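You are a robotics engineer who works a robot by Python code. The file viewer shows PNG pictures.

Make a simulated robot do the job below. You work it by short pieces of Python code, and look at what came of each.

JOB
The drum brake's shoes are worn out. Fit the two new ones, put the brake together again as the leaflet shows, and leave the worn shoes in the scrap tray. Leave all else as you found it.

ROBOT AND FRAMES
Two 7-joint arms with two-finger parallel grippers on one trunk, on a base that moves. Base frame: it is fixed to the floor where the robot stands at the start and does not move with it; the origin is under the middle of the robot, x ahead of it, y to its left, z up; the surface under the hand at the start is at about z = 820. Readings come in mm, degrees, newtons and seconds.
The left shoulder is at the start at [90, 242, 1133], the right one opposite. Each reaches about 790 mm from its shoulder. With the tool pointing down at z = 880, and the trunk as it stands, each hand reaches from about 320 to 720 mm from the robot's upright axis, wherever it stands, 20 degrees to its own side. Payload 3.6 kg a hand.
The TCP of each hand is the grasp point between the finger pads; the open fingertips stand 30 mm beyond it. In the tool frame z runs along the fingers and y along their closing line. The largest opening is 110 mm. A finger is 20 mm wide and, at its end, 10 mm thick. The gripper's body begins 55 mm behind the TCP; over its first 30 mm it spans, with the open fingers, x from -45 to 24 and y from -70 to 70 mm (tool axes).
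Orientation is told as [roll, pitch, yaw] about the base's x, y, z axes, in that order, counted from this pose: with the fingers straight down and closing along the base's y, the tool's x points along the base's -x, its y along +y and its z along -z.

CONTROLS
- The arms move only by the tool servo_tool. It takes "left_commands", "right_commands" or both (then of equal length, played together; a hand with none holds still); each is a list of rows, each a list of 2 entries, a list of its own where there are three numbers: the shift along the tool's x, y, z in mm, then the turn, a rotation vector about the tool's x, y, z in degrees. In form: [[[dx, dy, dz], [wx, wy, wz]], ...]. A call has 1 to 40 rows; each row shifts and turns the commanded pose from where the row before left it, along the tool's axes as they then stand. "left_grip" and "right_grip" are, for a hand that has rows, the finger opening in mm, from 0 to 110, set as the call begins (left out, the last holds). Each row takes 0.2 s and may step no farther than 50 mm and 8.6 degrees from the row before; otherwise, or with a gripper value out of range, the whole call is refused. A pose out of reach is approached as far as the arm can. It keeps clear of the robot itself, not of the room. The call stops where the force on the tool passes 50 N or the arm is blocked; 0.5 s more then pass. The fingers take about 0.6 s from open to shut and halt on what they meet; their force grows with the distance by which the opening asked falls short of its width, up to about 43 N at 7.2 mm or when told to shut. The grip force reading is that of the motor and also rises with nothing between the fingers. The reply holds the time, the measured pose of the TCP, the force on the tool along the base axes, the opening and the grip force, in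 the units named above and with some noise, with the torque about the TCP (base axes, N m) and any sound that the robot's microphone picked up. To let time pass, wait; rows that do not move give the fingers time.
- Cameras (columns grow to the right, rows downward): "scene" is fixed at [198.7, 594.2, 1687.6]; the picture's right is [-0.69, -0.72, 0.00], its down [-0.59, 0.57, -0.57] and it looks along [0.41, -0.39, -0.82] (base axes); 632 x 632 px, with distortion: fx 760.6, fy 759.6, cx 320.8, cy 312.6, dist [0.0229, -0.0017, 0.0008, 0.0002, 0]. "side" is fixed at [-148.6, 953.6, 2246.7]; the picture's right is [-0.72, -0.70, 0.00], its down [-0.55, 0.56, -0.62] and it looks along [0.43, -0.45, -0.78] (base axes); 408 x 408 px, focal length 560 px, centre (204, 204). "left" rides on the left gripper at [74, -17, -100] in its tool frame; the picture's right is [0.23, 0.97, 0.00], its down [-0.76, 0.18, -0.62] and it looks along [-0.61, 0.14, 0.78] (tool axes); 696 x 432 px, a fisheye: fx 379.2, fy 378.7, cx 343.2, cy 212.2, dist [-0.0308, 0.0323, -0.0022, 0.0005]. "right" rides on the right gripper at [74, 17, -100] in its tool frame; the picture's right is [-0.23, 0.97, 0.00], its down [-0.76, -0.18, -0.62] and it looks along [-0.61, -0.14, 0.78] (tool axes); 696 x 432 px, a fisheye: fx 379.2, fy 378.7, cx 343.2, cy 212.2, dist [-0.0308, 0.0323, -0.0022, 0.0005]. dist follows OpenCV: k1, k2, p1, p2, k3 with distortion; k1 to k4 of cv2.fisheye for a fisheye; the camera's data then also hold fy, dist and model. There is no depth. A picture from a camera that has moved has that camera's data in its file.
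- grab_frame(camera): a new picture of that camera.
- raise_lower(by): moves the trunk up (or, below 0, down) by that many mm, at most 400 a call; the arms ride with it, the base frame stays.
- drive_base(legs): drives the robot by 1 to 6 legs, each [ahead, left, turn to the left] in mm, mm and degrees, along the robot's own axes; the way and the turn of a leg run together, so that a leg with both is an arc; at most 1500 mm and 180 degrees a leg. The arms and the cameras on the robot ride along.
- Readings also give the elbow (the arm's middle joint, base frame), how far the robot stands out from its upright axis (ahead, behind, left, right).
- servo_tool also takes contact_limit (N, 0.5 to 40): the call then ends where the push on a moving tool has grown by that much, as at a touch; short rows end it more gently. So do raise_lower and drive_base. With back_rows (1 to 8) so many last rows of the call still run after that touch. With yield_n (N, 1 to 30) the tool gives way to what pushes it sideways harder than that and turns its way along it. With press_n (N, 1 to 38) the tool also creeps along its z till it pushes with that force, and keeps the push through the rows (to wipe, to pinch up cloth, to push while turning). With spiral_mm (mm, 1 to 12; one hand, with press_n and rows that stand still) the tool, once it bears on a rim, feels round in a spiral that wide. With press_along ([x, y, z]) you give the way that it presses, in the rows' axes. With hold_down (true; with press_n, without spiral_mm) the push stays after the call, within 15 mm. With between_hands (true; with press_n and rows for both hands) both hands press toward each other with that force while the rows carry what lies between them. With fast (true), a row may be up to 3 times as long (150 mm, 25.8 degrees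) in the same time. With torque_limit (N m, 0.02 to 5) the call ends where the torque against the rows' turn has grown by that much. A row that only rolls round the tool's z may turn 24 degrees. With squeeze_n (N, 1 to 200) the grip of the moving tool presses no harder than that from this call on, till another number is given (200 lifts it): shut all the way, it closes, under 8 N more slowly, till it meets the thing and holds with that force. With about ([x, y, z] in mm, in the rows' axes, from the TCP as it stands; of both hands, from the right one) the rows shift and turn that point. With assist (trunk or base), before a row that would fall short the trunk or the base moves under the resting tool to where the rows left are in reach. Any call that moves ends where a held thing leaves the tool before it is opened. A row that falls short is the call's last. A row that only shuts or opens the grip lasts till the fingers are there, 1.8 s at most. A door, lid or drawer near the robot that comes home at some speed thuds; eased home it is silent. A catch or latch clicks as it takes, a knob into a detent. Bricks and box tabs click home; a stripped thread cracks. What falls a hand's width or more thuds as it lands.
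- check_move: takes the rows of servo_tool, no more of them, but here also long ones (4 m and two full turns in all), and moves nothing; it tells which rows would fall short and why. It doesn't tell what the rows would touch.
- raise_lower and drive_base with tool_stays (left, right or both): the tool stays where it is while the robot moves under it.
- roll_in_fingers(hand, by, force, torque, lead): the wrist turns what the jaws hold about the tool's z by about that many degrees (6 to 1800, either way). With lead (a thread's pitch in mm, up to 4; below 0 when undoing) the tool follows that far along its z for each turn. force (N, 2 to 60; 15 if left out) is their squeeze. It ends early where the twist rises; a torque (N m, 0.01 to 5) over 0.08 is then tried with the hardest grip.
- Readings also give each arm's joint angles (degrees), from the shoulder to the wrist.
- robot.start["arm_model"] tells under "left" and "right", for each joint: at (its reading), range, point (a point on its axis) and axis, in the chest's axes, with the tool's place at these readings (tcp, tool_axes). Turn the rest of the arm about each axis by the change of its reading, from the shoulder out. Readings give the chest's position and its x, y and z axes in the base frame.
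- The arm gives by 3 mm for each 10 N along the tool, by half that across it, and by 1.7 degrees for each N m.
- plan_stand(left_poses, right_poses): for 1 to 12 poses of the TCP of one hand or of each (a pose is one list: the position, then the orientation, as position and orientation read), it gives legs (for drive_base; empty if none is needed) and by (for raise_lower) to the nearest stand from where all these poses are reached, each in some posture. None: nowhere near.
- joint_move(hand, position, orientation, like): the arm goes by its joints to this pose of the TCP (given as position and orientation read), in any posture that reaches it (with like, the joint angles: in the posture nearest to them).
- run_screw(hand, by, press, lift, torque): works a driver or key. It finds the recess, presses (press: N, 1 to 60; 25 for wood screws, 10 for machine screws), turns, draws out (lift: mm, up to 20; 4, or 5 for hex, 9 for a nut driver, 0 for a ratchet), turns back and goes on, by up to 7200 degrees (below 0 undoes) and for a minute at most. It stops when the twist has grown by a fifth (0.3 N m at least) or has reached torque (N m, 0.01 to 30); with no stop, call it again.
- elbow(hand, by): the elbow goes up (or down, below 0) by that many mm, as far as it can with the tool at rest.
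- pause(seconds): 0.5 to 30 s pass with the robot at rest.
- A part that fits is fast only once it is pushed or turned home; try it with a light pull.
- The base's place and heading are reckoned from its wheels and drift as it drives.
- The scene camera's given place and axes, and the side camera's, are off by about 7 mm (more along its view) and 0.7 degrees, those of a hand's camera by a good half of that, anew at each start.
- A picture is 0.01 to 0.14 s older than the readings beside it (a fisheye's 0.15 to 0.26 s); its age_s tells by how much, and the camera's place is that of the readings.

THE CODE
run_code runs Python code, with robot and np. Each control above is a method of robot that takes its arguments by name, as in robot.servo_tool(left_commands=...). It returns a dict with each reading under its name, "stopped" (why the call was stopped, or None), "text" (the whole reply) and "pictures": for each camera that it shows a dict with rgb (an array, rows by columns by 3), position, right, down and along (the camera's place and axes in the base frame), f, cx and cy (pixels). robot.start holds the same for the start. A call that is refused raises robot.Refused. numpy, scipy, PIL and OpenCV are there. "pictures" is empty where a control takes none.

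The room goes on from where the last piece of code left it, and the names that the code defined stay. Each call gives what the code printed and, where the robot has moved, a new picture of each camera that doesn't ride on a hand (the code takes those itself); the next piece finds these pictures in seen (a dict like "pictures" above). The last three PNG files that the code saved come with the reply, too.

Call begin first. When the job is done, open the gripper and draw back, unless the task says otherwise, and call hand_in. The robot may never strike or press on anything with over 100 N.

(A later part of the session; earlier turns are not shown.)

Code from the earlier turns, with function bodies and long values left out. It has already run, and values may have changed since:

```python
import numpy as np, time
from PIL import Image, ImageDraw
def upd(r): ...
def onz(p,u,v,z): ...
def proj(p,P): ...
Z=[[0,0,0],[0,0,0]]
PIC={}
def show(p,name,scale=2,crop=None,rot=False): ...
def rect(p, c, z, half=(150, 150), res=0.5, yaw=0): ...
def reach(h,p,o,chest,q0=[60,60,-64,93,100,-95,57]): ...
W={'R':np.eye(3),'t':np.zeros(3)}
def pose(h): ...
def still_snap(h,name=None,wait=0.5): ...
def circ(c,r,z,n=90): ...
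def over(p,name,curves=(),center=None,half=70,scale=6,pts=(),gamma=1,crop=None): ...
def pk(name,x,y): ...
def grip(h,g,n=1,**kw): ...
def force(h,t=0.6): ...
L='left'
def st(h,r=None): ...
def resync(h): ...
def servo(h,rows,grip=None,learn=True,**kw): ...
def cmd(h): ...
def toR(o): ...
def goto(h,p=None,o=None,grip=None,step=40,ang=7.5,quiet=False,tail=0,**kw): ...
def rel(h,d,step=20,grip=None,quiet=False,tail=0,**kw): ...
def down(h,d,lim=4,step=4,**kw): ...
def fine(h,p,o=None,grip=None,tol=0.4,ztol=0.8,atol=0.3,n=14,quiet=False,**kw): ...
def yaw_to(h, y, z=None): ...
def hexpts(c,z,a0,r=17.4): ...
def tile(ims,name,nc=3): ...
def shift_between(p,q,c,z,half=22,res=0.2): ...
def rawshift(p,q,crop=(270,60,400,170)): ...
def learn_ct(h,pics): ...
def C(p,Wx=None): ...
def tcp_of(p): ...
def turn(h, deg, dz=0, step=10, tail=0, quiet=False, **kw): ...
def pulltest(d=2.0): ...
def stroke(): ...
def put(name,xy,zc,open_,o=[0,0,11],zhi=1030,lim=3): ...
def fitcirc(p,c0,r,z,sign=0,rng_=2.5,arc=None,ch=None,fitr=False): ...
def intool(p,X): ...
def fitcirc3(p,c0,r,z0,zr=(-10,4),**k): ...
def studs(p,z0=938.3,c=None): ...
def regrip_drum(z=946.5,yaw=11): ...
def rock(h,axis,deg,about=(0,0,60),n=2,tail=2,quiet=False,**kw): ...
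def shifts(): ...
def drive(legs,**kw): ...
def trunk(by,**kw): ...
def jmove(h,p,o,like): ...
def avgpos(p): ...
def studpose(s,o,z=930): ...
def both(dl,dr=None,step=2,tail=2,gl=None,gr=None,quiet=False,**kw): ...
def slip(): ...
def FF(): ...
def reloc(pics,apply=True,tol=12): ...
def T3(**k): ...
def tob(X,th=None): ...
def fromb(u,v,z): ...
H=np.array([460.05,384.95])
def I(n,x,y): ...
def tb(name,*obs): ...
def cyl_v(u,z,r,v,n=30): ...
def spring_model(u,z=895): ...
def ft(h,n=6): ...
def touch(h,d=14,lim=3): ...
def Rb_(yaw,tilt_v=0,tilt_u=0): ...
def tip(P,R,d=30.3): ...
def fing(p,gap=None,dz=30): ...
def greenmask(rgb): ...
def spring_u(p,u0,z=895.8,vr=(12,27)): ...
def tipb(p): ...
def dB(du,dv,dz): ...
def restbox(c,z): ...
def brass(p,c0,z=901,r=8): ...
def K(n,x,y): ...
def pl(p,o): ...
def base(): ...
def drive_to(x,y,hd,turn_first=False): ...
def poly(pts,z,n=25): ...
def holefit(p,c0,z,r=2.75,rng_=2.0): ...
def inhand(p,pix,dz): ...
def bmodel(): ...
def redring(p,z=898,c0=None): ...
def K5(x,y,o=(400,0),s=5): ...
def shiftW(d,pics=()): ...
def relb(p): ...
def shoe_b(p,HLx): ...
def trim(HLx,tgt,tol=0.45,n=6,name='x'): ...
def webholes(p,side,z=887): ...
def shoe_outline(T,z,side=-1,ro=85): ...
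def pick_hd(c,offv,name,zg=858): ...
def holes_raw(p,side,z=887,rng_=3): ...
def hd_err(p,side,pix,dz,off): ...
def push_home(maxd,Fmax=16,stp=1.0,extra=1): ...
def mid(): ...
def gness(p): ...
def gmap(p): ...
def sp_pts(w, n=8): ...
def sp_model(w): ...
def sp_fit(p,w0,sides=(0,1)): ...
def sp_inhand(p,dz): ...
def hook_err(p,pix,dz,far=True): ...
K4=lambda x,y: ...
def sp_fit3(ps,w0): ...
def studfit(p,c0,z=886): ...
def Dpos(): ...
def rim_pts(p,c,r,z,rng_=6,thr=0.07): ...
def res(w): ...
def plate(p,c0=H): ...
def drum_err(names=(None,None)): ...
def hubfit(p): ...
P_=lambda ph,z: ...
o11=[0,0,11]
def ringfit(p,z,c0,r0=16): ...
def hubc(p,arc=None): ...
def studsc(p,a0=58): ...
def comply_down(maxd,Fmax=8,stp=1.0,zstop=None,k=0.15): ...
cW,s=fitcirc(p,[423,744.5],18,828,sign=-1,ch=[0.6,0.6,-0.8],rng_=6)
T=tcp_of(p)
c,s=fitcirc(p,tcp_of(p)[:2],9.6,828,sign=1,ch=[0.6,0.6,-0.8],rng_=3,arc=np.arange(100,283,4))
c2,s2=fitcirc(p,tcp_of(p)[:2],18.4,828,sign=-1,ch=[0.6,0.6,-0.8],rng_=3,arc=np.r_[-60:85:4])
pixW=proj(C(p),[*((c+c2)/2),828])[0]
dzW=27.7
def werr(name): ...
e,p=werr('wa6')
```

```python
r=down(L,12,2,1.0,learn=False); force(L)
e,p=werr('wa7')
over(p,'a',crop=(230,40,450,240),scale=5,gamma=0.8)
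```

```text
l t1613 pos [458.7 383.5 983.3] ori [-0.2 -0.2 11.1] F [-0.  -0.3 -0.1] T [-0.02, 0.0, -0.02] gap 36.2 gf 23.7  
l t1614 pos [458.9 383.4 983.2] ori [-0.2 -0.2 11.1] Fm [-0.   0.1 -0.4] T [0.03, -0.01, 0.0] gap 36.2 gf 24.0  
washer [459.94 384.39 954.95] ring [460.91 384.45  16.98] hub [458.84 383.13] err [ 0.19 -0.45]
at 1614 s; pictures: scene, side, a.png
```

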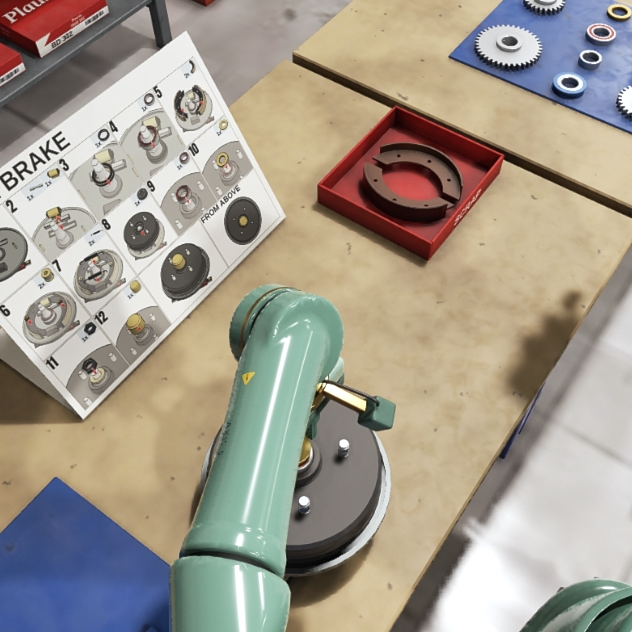

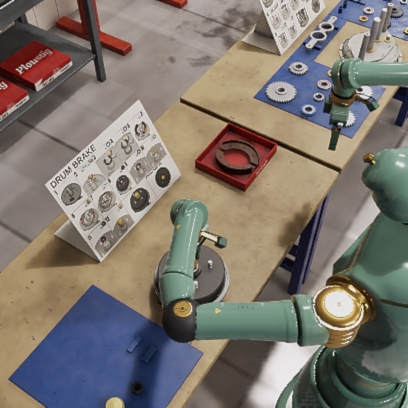

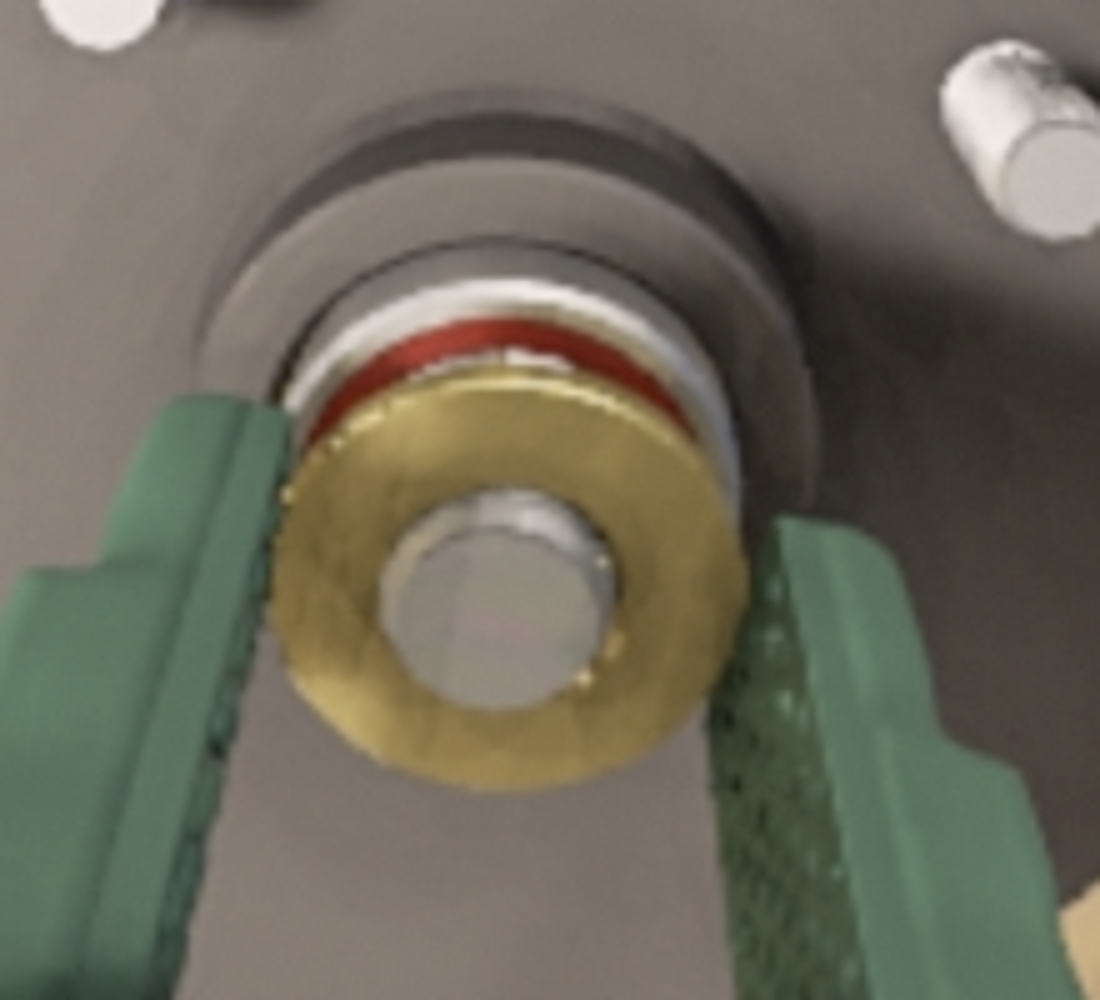

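```python
rel(L,[0,-0.3,0],learn=False,quiet=True); comply_down(16,Fmax=3,stp=1.3)
p=still_snap(L,'wa8'); zt=tcp_of(p)[2]-dzW; print('top',zt)
if zt<946.3:
    grip(L,44,n=3,squeeze_n=200); resync(L); rel(L,[0,0,28],step=5,quiet=True,contact_limit=5,tail=1); p=still_snap(L,'wa9')
tile([over(PIC[n],None,crop=(230,30,450,250),scale=3,gamma=0.8) for n in ('wa8','w3','wa9') if n in PIC],'a',3)
```

```text
l t1615 pos [458.5 384.2 982.5] ori [-0.2 -0.2 11.1] Fm [-0.2 -0.  -0.7] T [-0.04, 0.0, 0.0] gap 36.2 gf 24.0  
l t1616 pos [459.4 384.  980.6] ori [-0.3 -0.2 11.1] Fm [-0.   0.2 -0.1] T [-0.01, 0.01, 0.0] gap 36.2 gf 24.0  
l t1617 pos [457.8 382.5 979.1] ori [-0.3 -0.2 11.1] Fm [-0.3 -0.2 -0.6] T [0.0, -0.01, -0.04] gap 36.2 gf 24.3  
l t1618 pos [457.8 382.7 978.7] ori [-0.2 -0.2 11.1] Fm [-0.4  0.1 -0. ] T [-0.02, 0.02, 0.0] gap 36.2 gf 23.4  
l t1618 pos [458.4 383.  976.1] ori [-0.2 -0.2 11.1] Fm [0.1 0.3 0.3] T [0.0, 0.0, -0.03] gap 36.2 gf 23.5  
l t1619 pos [458.5 382.2 974.2] ori [-0.3 -0.2 11.1] Fm [ 0.2  0.  -0.6] T [-0.01, -0.01, 0.01] gap 36.2 gf 23.8  
l t1620 pos [458.7 382.8 974.2] ori [-0.2 -0.3 11.1] Fm [0.1 0.4 0.1] T [0.0, 0.02, -0.01] gap 36.2 gf 23.6  
l t1620 pos [458.6 383.1 972.9] ori [-0.2 -0.2 11.1] Fm [ 0.1  0.4 -0.4] T [0.04, 0.02, 0.02] gap 36.2 gf 23.5  
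l t1621 pos [459.5 383.6 970.7] ori [-0.2 -0.2 11.1] Fm [ 0.3  0.3 -0.3] T [-0.02, 0.02, 0.01] gap 36.2 gf 23.4  
l t1622 pos [459.8 383.6 970.3] ori [-0.2 -0.3 11.1] Fm [-0.5 -0.1  2.9] T [0.06, -0.01, -0.01] gap 36.2 gf 23.7  
l t1622 pos [459.9 383.6 970.2] ori [ 0.  -0.3 11. ] Fm [-1.3  0.7  5.7] T [0.11, 0.04, 0.07] gap 36.2 gf 23.9  
top 943.594416049391
l t1625 pos [459.8 383.6 970.2] ori [-0.1 -0.2 11. ] Fm [-0.2  0.1  0.4] T [0.01, -0.03, 0.0] gap 43.9 gf 0.2
at 1627 s; pictures: scene, side, a.png
```

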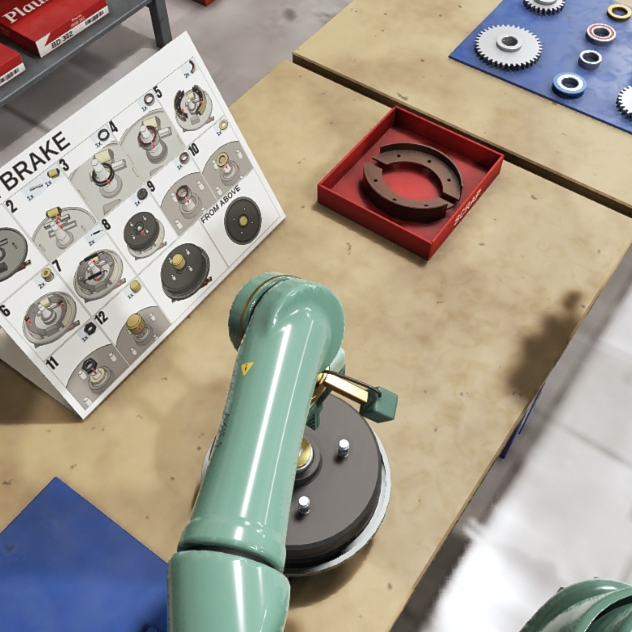

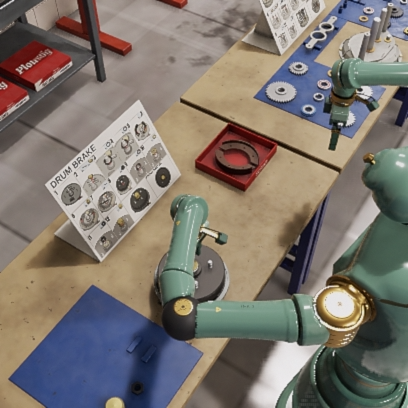

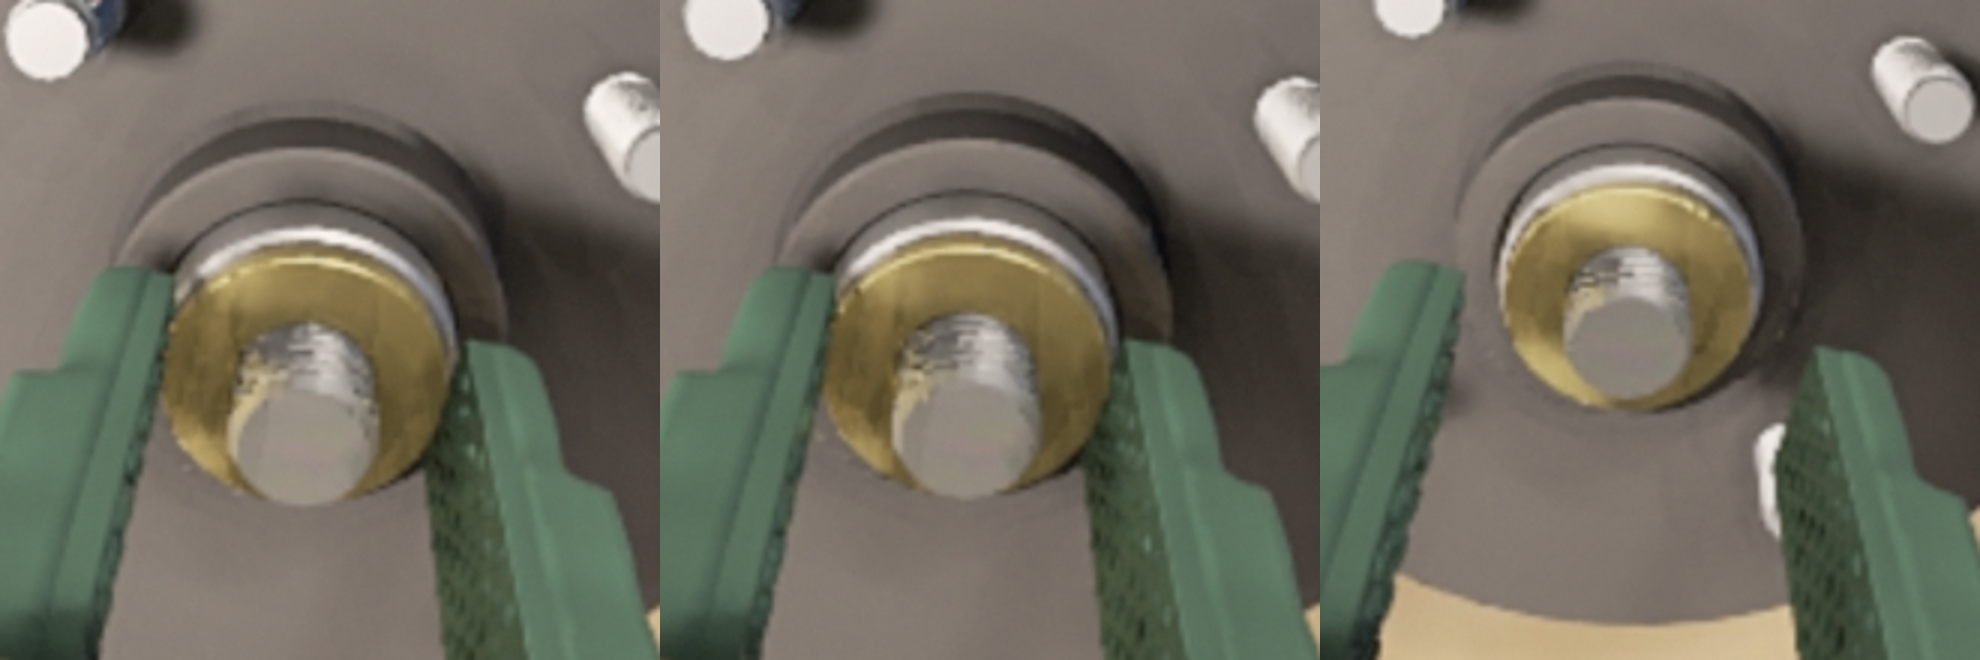

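```python
goto(L,[*cmd(L)[0][:2],1030],quiet=True); goto(L,[347,694.5,1030],o11,grip=52,quiet=True,tail=1); goto(L,[347,694.5,900],step=25,tail=1)
p=still_snap(L,'nu0'); print(tcp_of(p))
im=rect(C(p),(347,694.5),835.5,half=(35,35),res=0.08,yaw=11); Image.fromarray((255*(im/255.)**0.6).astype(np.uint8)).save('a.png')
tile([over(PIC[n],None,crop=(230,70,450,250),scale=3,gamma=0.7) for n in ('nut0','nut3','nut4','nu0')],'b',2)
```

```text
l t1632 pos [346.4 694.1 899.3] ori [-0.1  0.  11. ] F [ 0.7 -0.2 -0.1] T [0.02, -0.03, 0.02] gap 51.6 gf 0.0  
[346.28 694.32 899.85]
at 1632 s; pictures: scene, side, a.png, b.png
```

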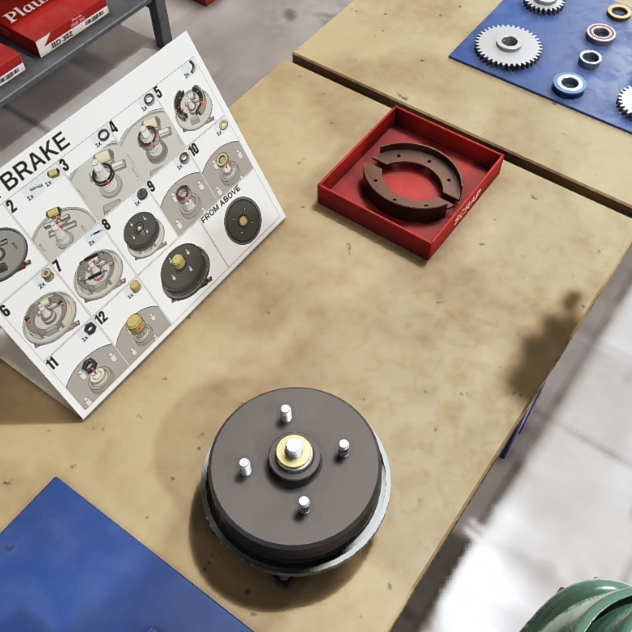

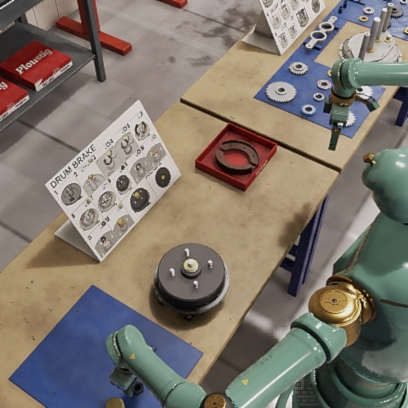

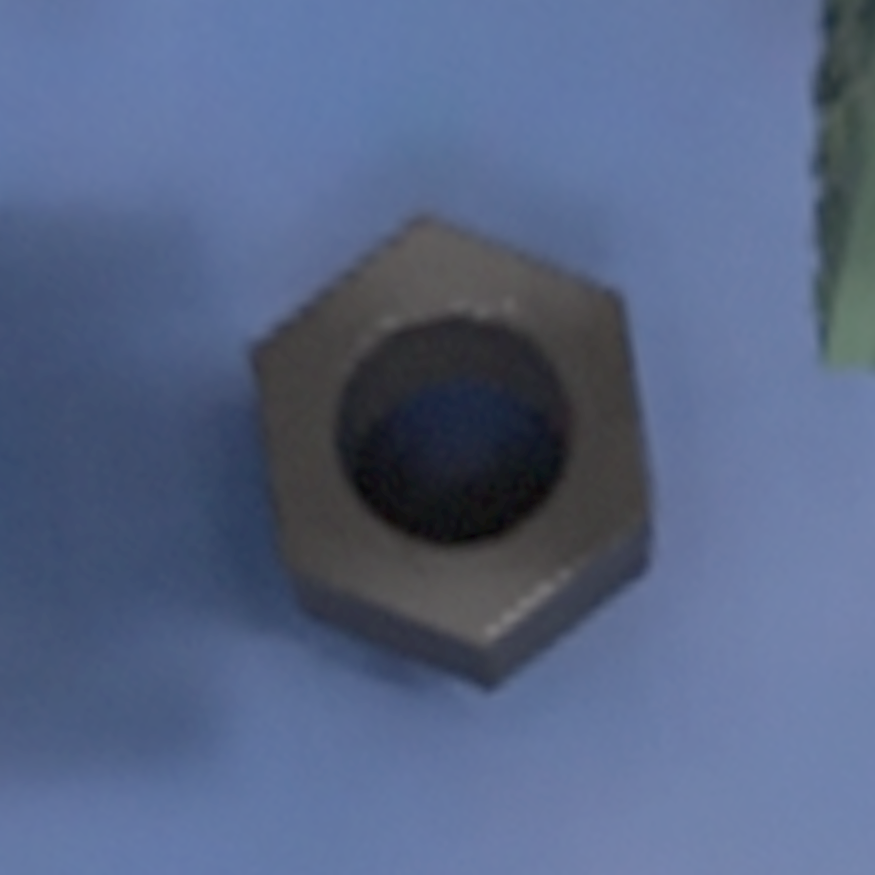

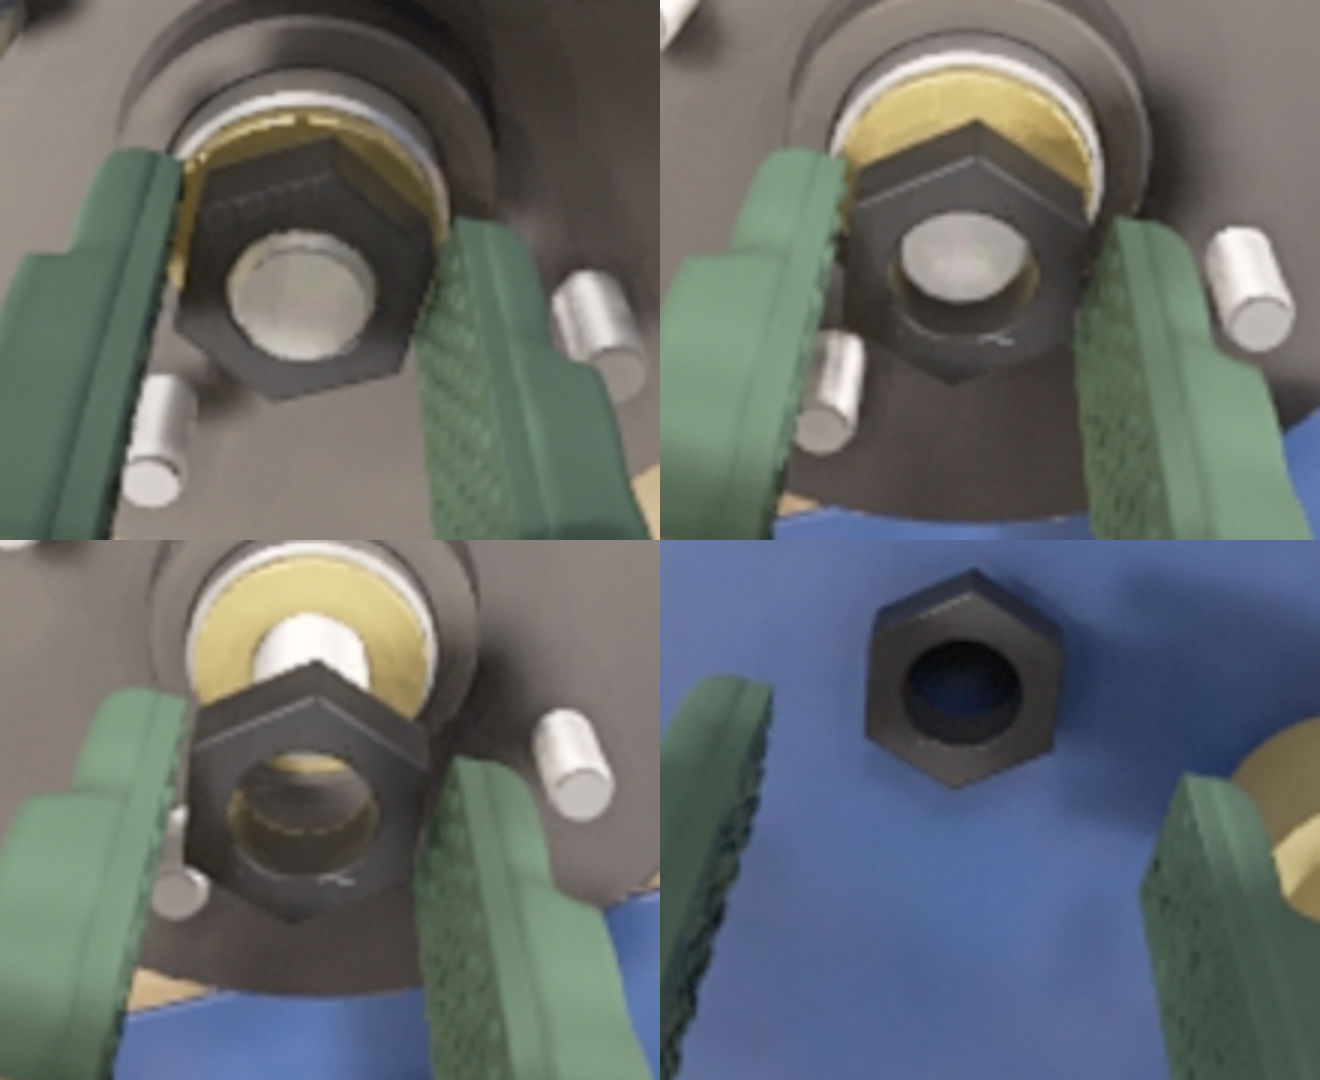

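```python
cN=np.array([347,694.5])+dB(0.6,-1.3,0)[:2]
def bore(p,c0,z): return fitcirc(p,c0,9.4,z,sign=1,rng_=2.5)
c,s=bore(p,cN,835.5); print(c,s); T=tcp_of(p)
rel(L,[c[0]-T[0],c[1]-T[1],874-T[2]],step=8,grip=44,learn=False,quiet=True,tail=1)
p=still_snap(L,'nu1'); c2,s=bore(p,c,835.5); T=tcp_of(p); print(c2,s,T)
assert s>2 and np.linalg.norm(c2-c)<2.5
rel(L,[0.7*(c2[0]-T[0]),0.7*(c2[1]-T[1]),0],learn=False,quiet=True)
r=down(L,T[2]-858.5,3,3,learn=False)
for i in range(3):
    p=still_snap(L,'nu2'); c3,s=bore(p,c2,835.5); T=tcp_of(p); l=p['R'].T@(np.r_[c3,835.5]-T); print(l,s)
    if abs(l[0])<0.5 and abs(l[1])<1.2: break
    rel(L,[0.7*(c3[0]-T[0]),0.7*(c3[1]-T[1]),0],learn=False,quiet=True,tail=1)
over(p,'a',[circ(c3,9.4,835.5,40)],crop=(230,70,450,250),scale=5,gamma=0.6)
```

```text
[347.74 693.29] 3.406057351144281
[347.52 694.23] 3.6387633735426124 [346.53 695.8  874.39]
l t1636 pos [348.9 693.7 859. ] ori [-0.1  0.  11. ] F [ 0.8 -0.5 -0.5] T [0.03, 0.0, 0.0] gap 43.8 gf 0.0  
[ 0.78  0.26 23.38] 3.3036452544502146
[ 0.71  0.18 22.78] 3.2396482065221406
[-0.09 -0.81 22.85] 3.341131859007343
at 1639 s; pictures: scene, side, a.png
```

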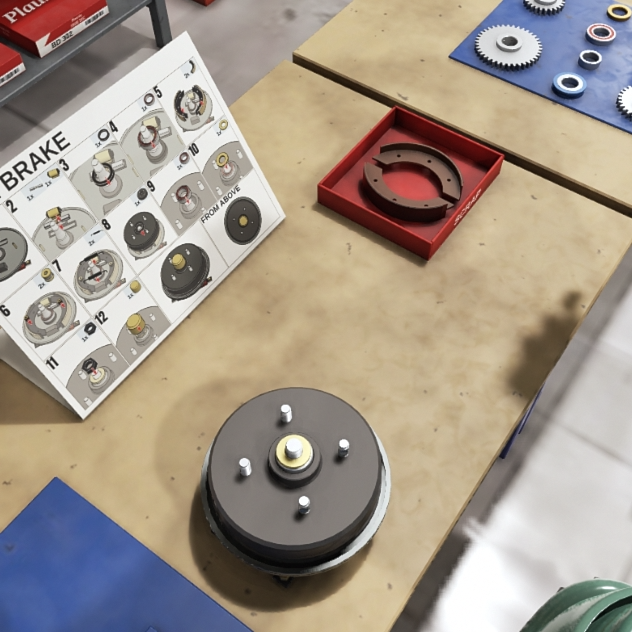

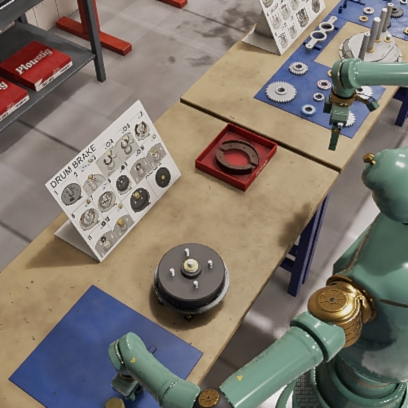

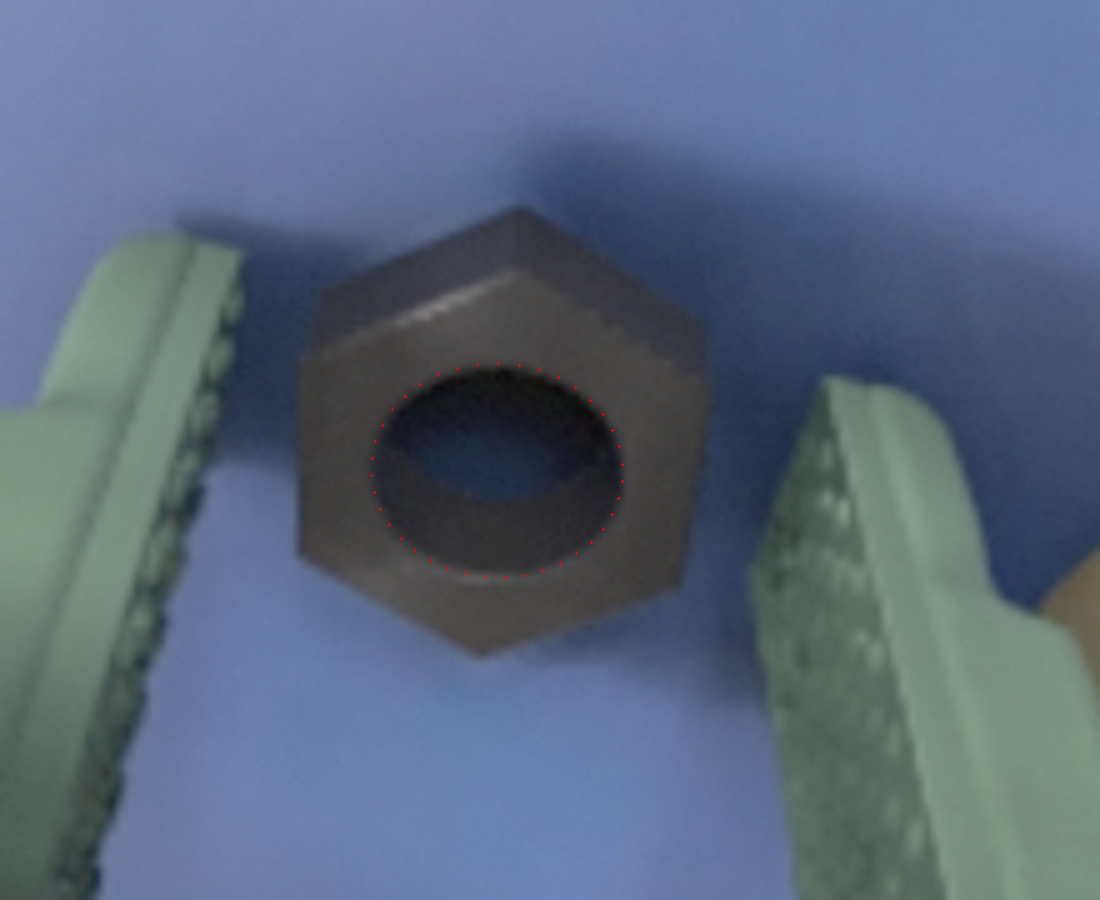

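```python
st(L)
```

```text
l t1639 pos [347.6 694.6 857.4] ori [-0.1 -0.1 11. ] Fm [ 0.4 -0.1 -0. ] T [0.01, -0.02, -0.03] gap 43.8 gf 0.1
at 1639 s; pictures: none, as the robot has not moved
```

```python
r=grip(L,0,n=1)
r=servo(L,[Z,Z,Z]); st(L)
p=still_snap(L,'nu3'); show(p,'nu3')
print(cmd(L)[0], p['tcp'])
```

```text
l t1640 pos [347.8 694.1 857.2] ori [-0.1  0.  11. ] Fm [ 0.1 -0.1  0.4] T [0.0, 0.01, -0.02] gap 33.1 gf 43.1  
l t1640 pos [347.8 694.1 857.2] ori [ 0.  0. 11.] Fm [-0.1  0.2  0.2] T [0.02, -0.01, -0.02] gap 33.1 gf 43.0  
[347.95 692.33 858.11] [347.81 694.13 857.2 ]
at 1641 s; pictures: scene, side, nu3.png
```

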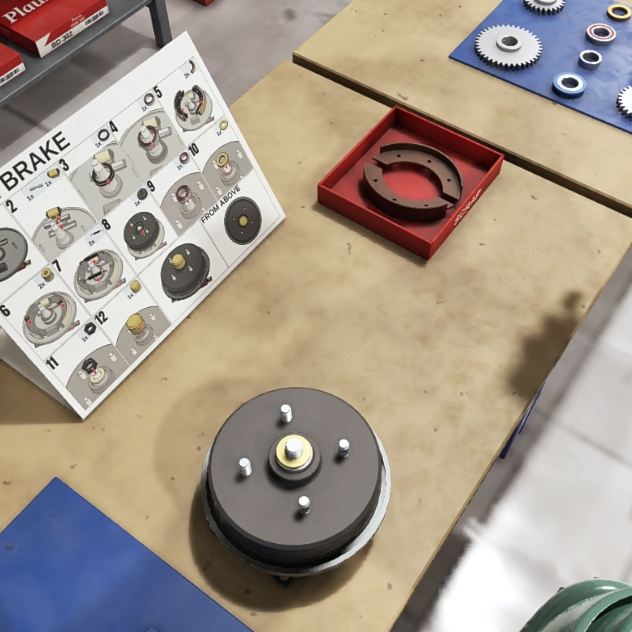

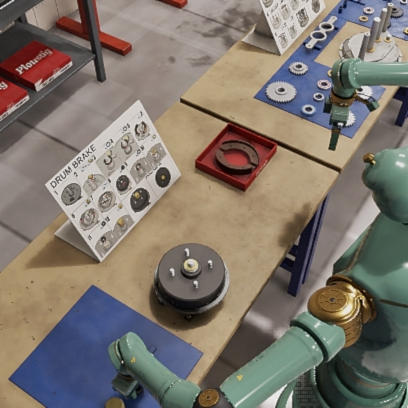

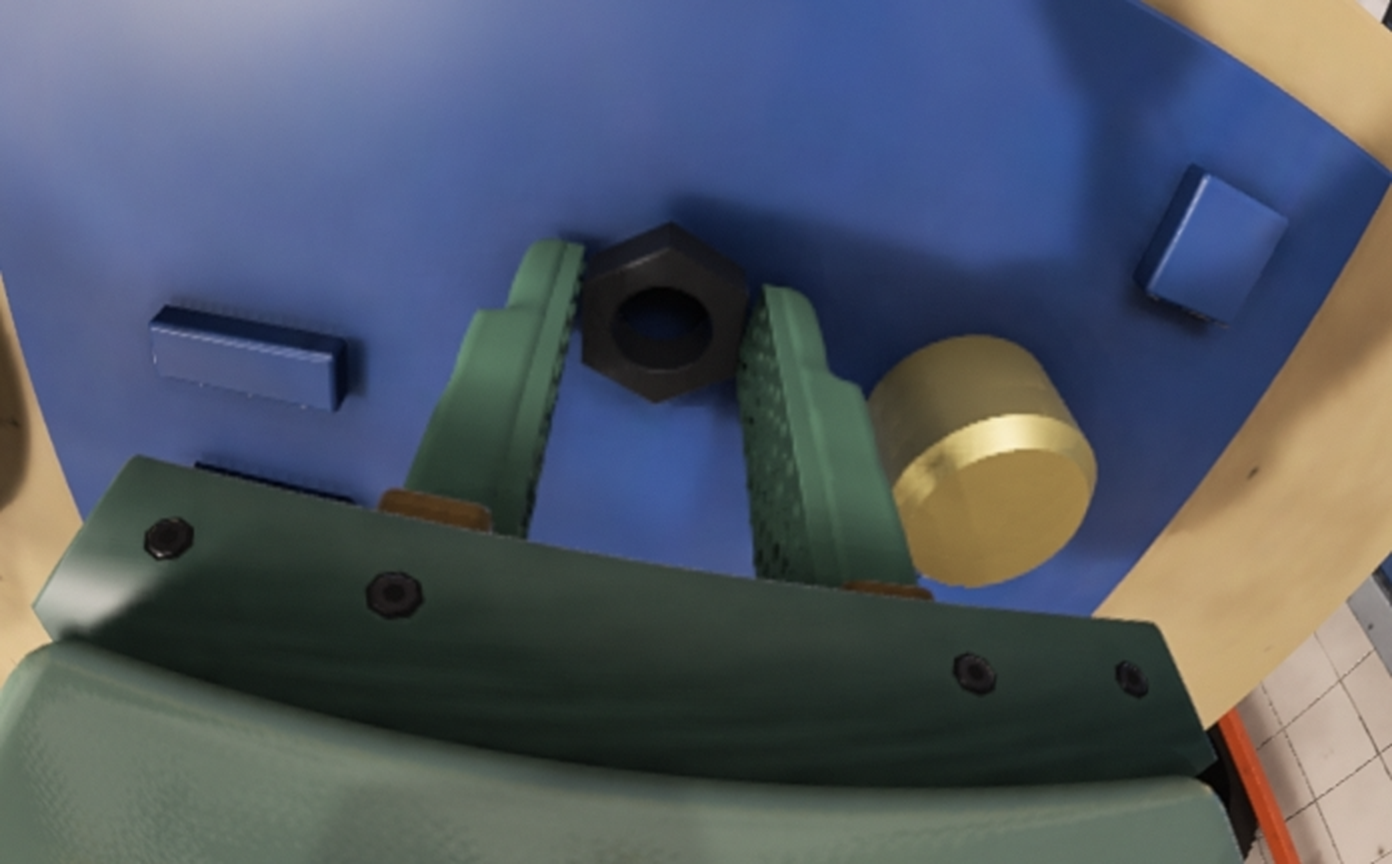

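```python
p=PIC['nu3']; q=C(p); t=tcp_of(p) if True else None
print(t)
tc=W['R']@p['tcp']+W['t'] if False else None
rel(L,[0,0,20],step=5)
rel(L,[0,0,150],step=25)
p=still_snap(L,'nu4'); show(p,'nu4')
```

```text
[347.78 694.55 857.95]
l t1642 pos [346.5 692.8 880.2] ori [-0.1 -0.1 11. ] F [-0.2  0.1 -0.8] T [0.0, -0.03, 0.02] gap 33.1 gf 43.0  
l t1644 pos [ 346.7  695.4 1026.5] ori [-0.1  0.  10.9] F [-0.3  0.7 -0.2] T [-0.04, 0.03, 0.0] gap 33.1 gf 43.3
at 1644 s; pictures: scene, side, nu4.png
```

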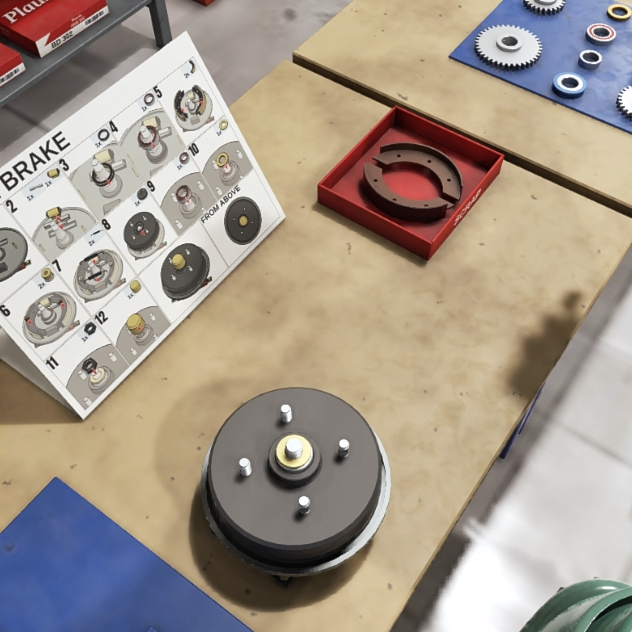

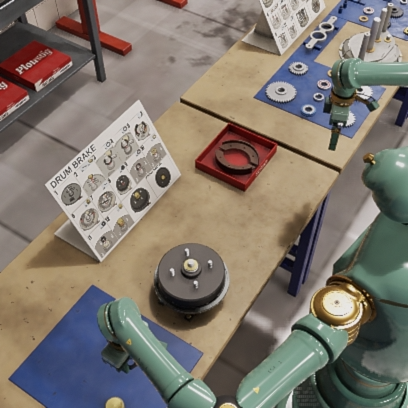

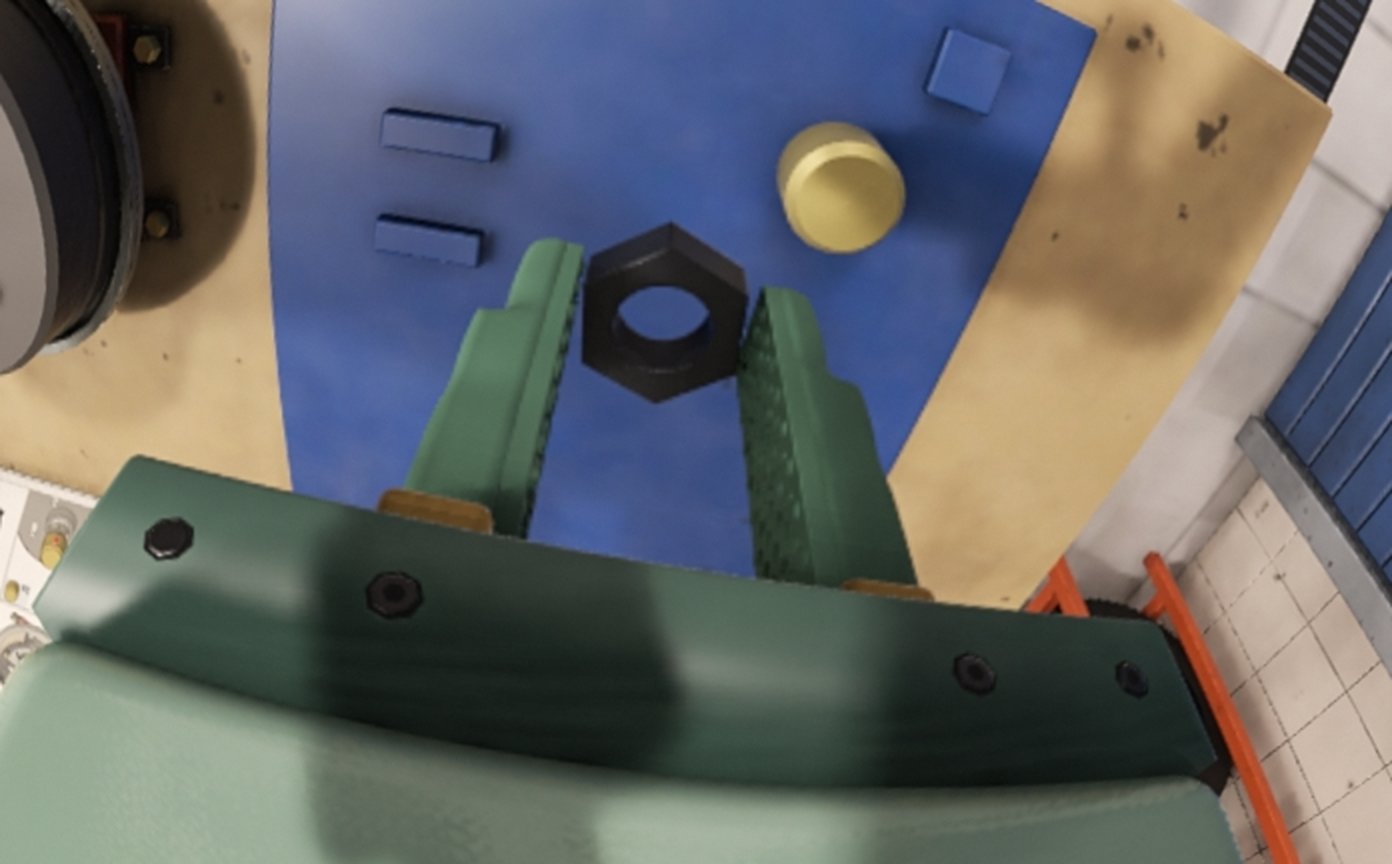

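```python
p3=PIC['nu3']; t3=tcp_of(p3)
c,s=bore(p3,t3[:2],t3[2]-22.8); print('bore in hand (world off)',c-t3[:2],s)
NOFF=c-t3[:2]
goto(L,[459.5,383.6,1028],o11,step=30)
goto(L,[459.5,383.6,1003],o11,step=8,tail=2)
p=still_snap(L,'nu5'); t=tcp_of(p)
hc,s=hubc(p); print('hub',hc,s,'tcp',t)
nb,s2=bore(p,t[:2]+NOFF,t[2]-22.8); print('nut',nb,s2)
over(p,'nu5',[circ([*hc,932.4],27.3) if False else np.c_[hc+27.3*np.c_[np.cos(np.linspace(0,6.28,80)),np.sin(np.linspace(0,6.28,80))],np.full(80,932.4)], np.c_[nb+9.4*np.c_[np.cos(np.linspace(0,6.28,40)),np.sin(np.linspace(0,6.28,40))],np.full(40,t[2]-22.8)]],center=[*hc,955],half=90,scale=5)
```

```text
bore in hand (world off) [ 0.32 -0.12] 3.137789849596127
l t1647 pos [ 460.6  386.6 1029.7] ori [ 0.  0. 11.] F [-0.1 -0.1  0.2] T [-0.01, -0.01, -0.03] gap 33.1 gf 43.3  
l t1648 pos [ 461.   386.4 1002.7] ori [-0.1  0.  11. ] Fm [ 0.1 -0.1 -0.8] T [0.01, -0.01, -0.01] gap 33.1 gf 42.9  
hub [458.73 383.31] 4.569857077229574 tcp [ 460.65  387.03 1002.94]
nut [460.36 385.59] 0.4877175528135195
at 1648 s; pictures: scene, side, nu5.png
```

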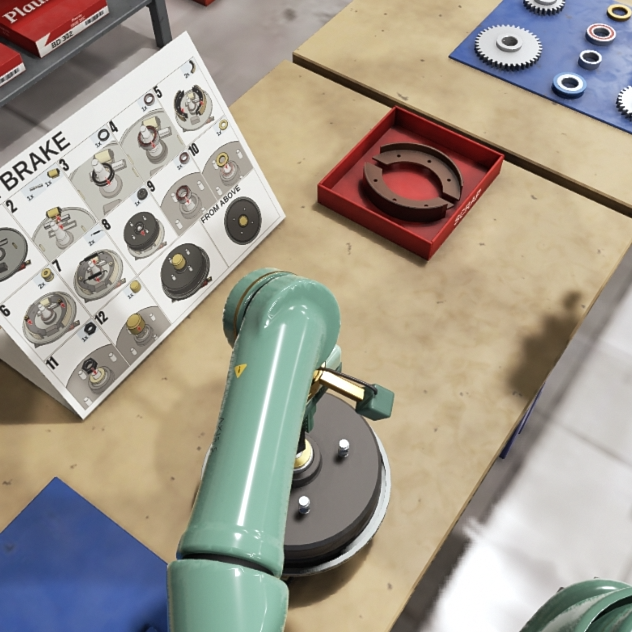

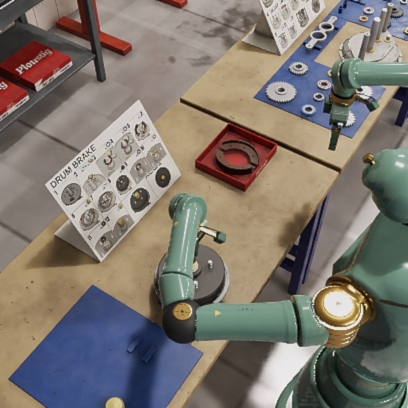

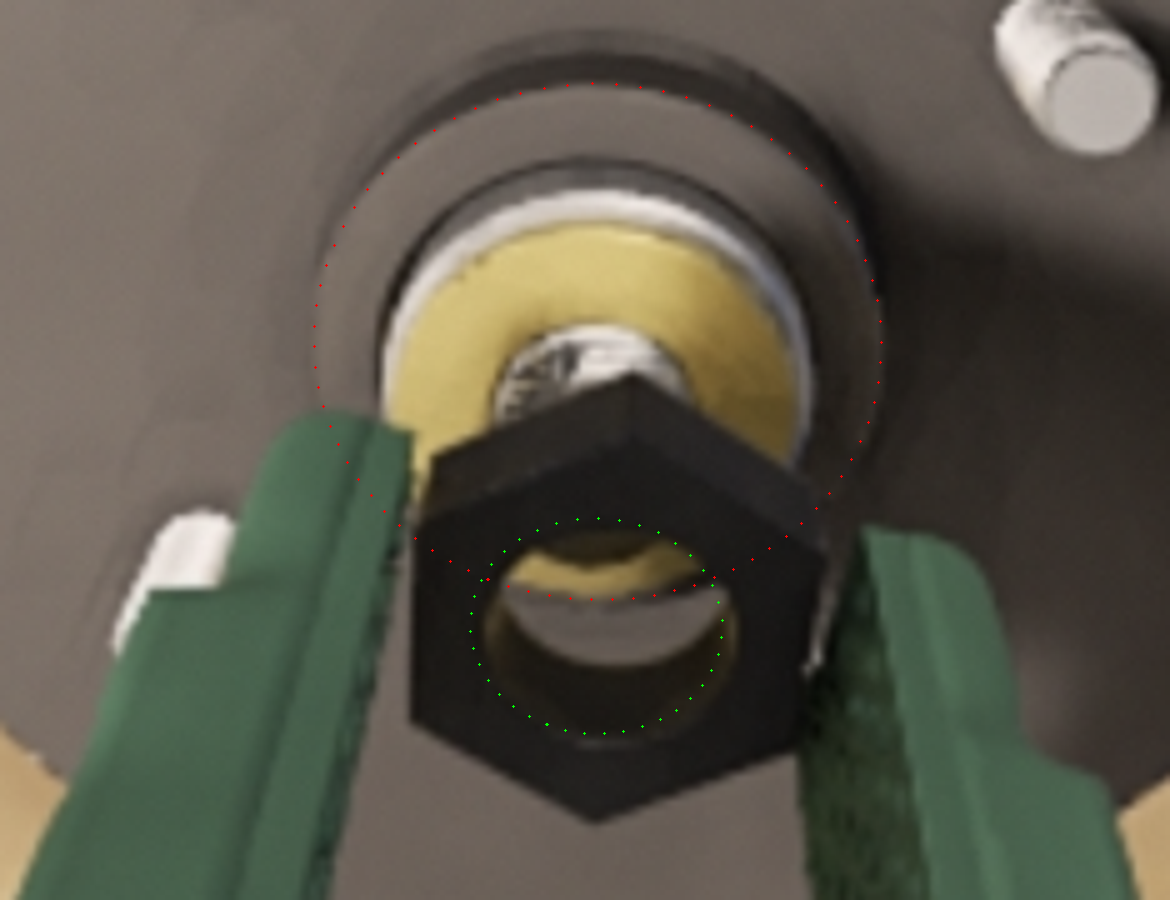

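```python
def cir(c,r,z,n=70):
    a=np.linspace(0,2*np.pi,n); return np.c_[np.array(c[:2])+r*np.c_[np.cos(a),np.sin(a)],np.full(n,z)]
d=hc+[0.5,0.3]-(t[:2]+NOFF); print(d)
rel(L,[d[0],d[1],-6],step=3,learn=False,tail=2)
p=still_snap(L,'nu6'); t=tcp_of(p)
hc,s=hubc(p,arc=np.arange(110,262,3)); print('hub',hc,s,'tcp',t,'nut',t[:2]+NOFF)
wc,s=fitcirc(p,hc,17.3,944.5,rng_=2,arc=np.arange(130,250,3),ch=[0.5,0.5,-1],sign=-1,fitr=False); print('washer',wc,s)
over(p,'nu6',[cir(hc,27.3,932.4),cir(t[:2]+NOFF,9.4,t[2]-22.8,40),cir(hc+[.5,.3],9,959,40)],center=[*hc,955],half=90,scale=5,gamma=0.7)
```

```text
[-1.74 -3.3 ]
l t1650 pos [458.5 381.8 997.4] ori [-0.1  0.  11. ] Fm [ 0.2 -0.4 -0.4] T [0.02, 0.01, -0.02] gap 33.1 gf 43.0  
hub [459.3  383.23] 4.710573616650477 tcp [458.46 382.53 997.74] nut [458.77 382.41]
washer [458.35 383.2 ] 4.34999822830269
at 1650 s; pictures: scene, side, nu6.png
```

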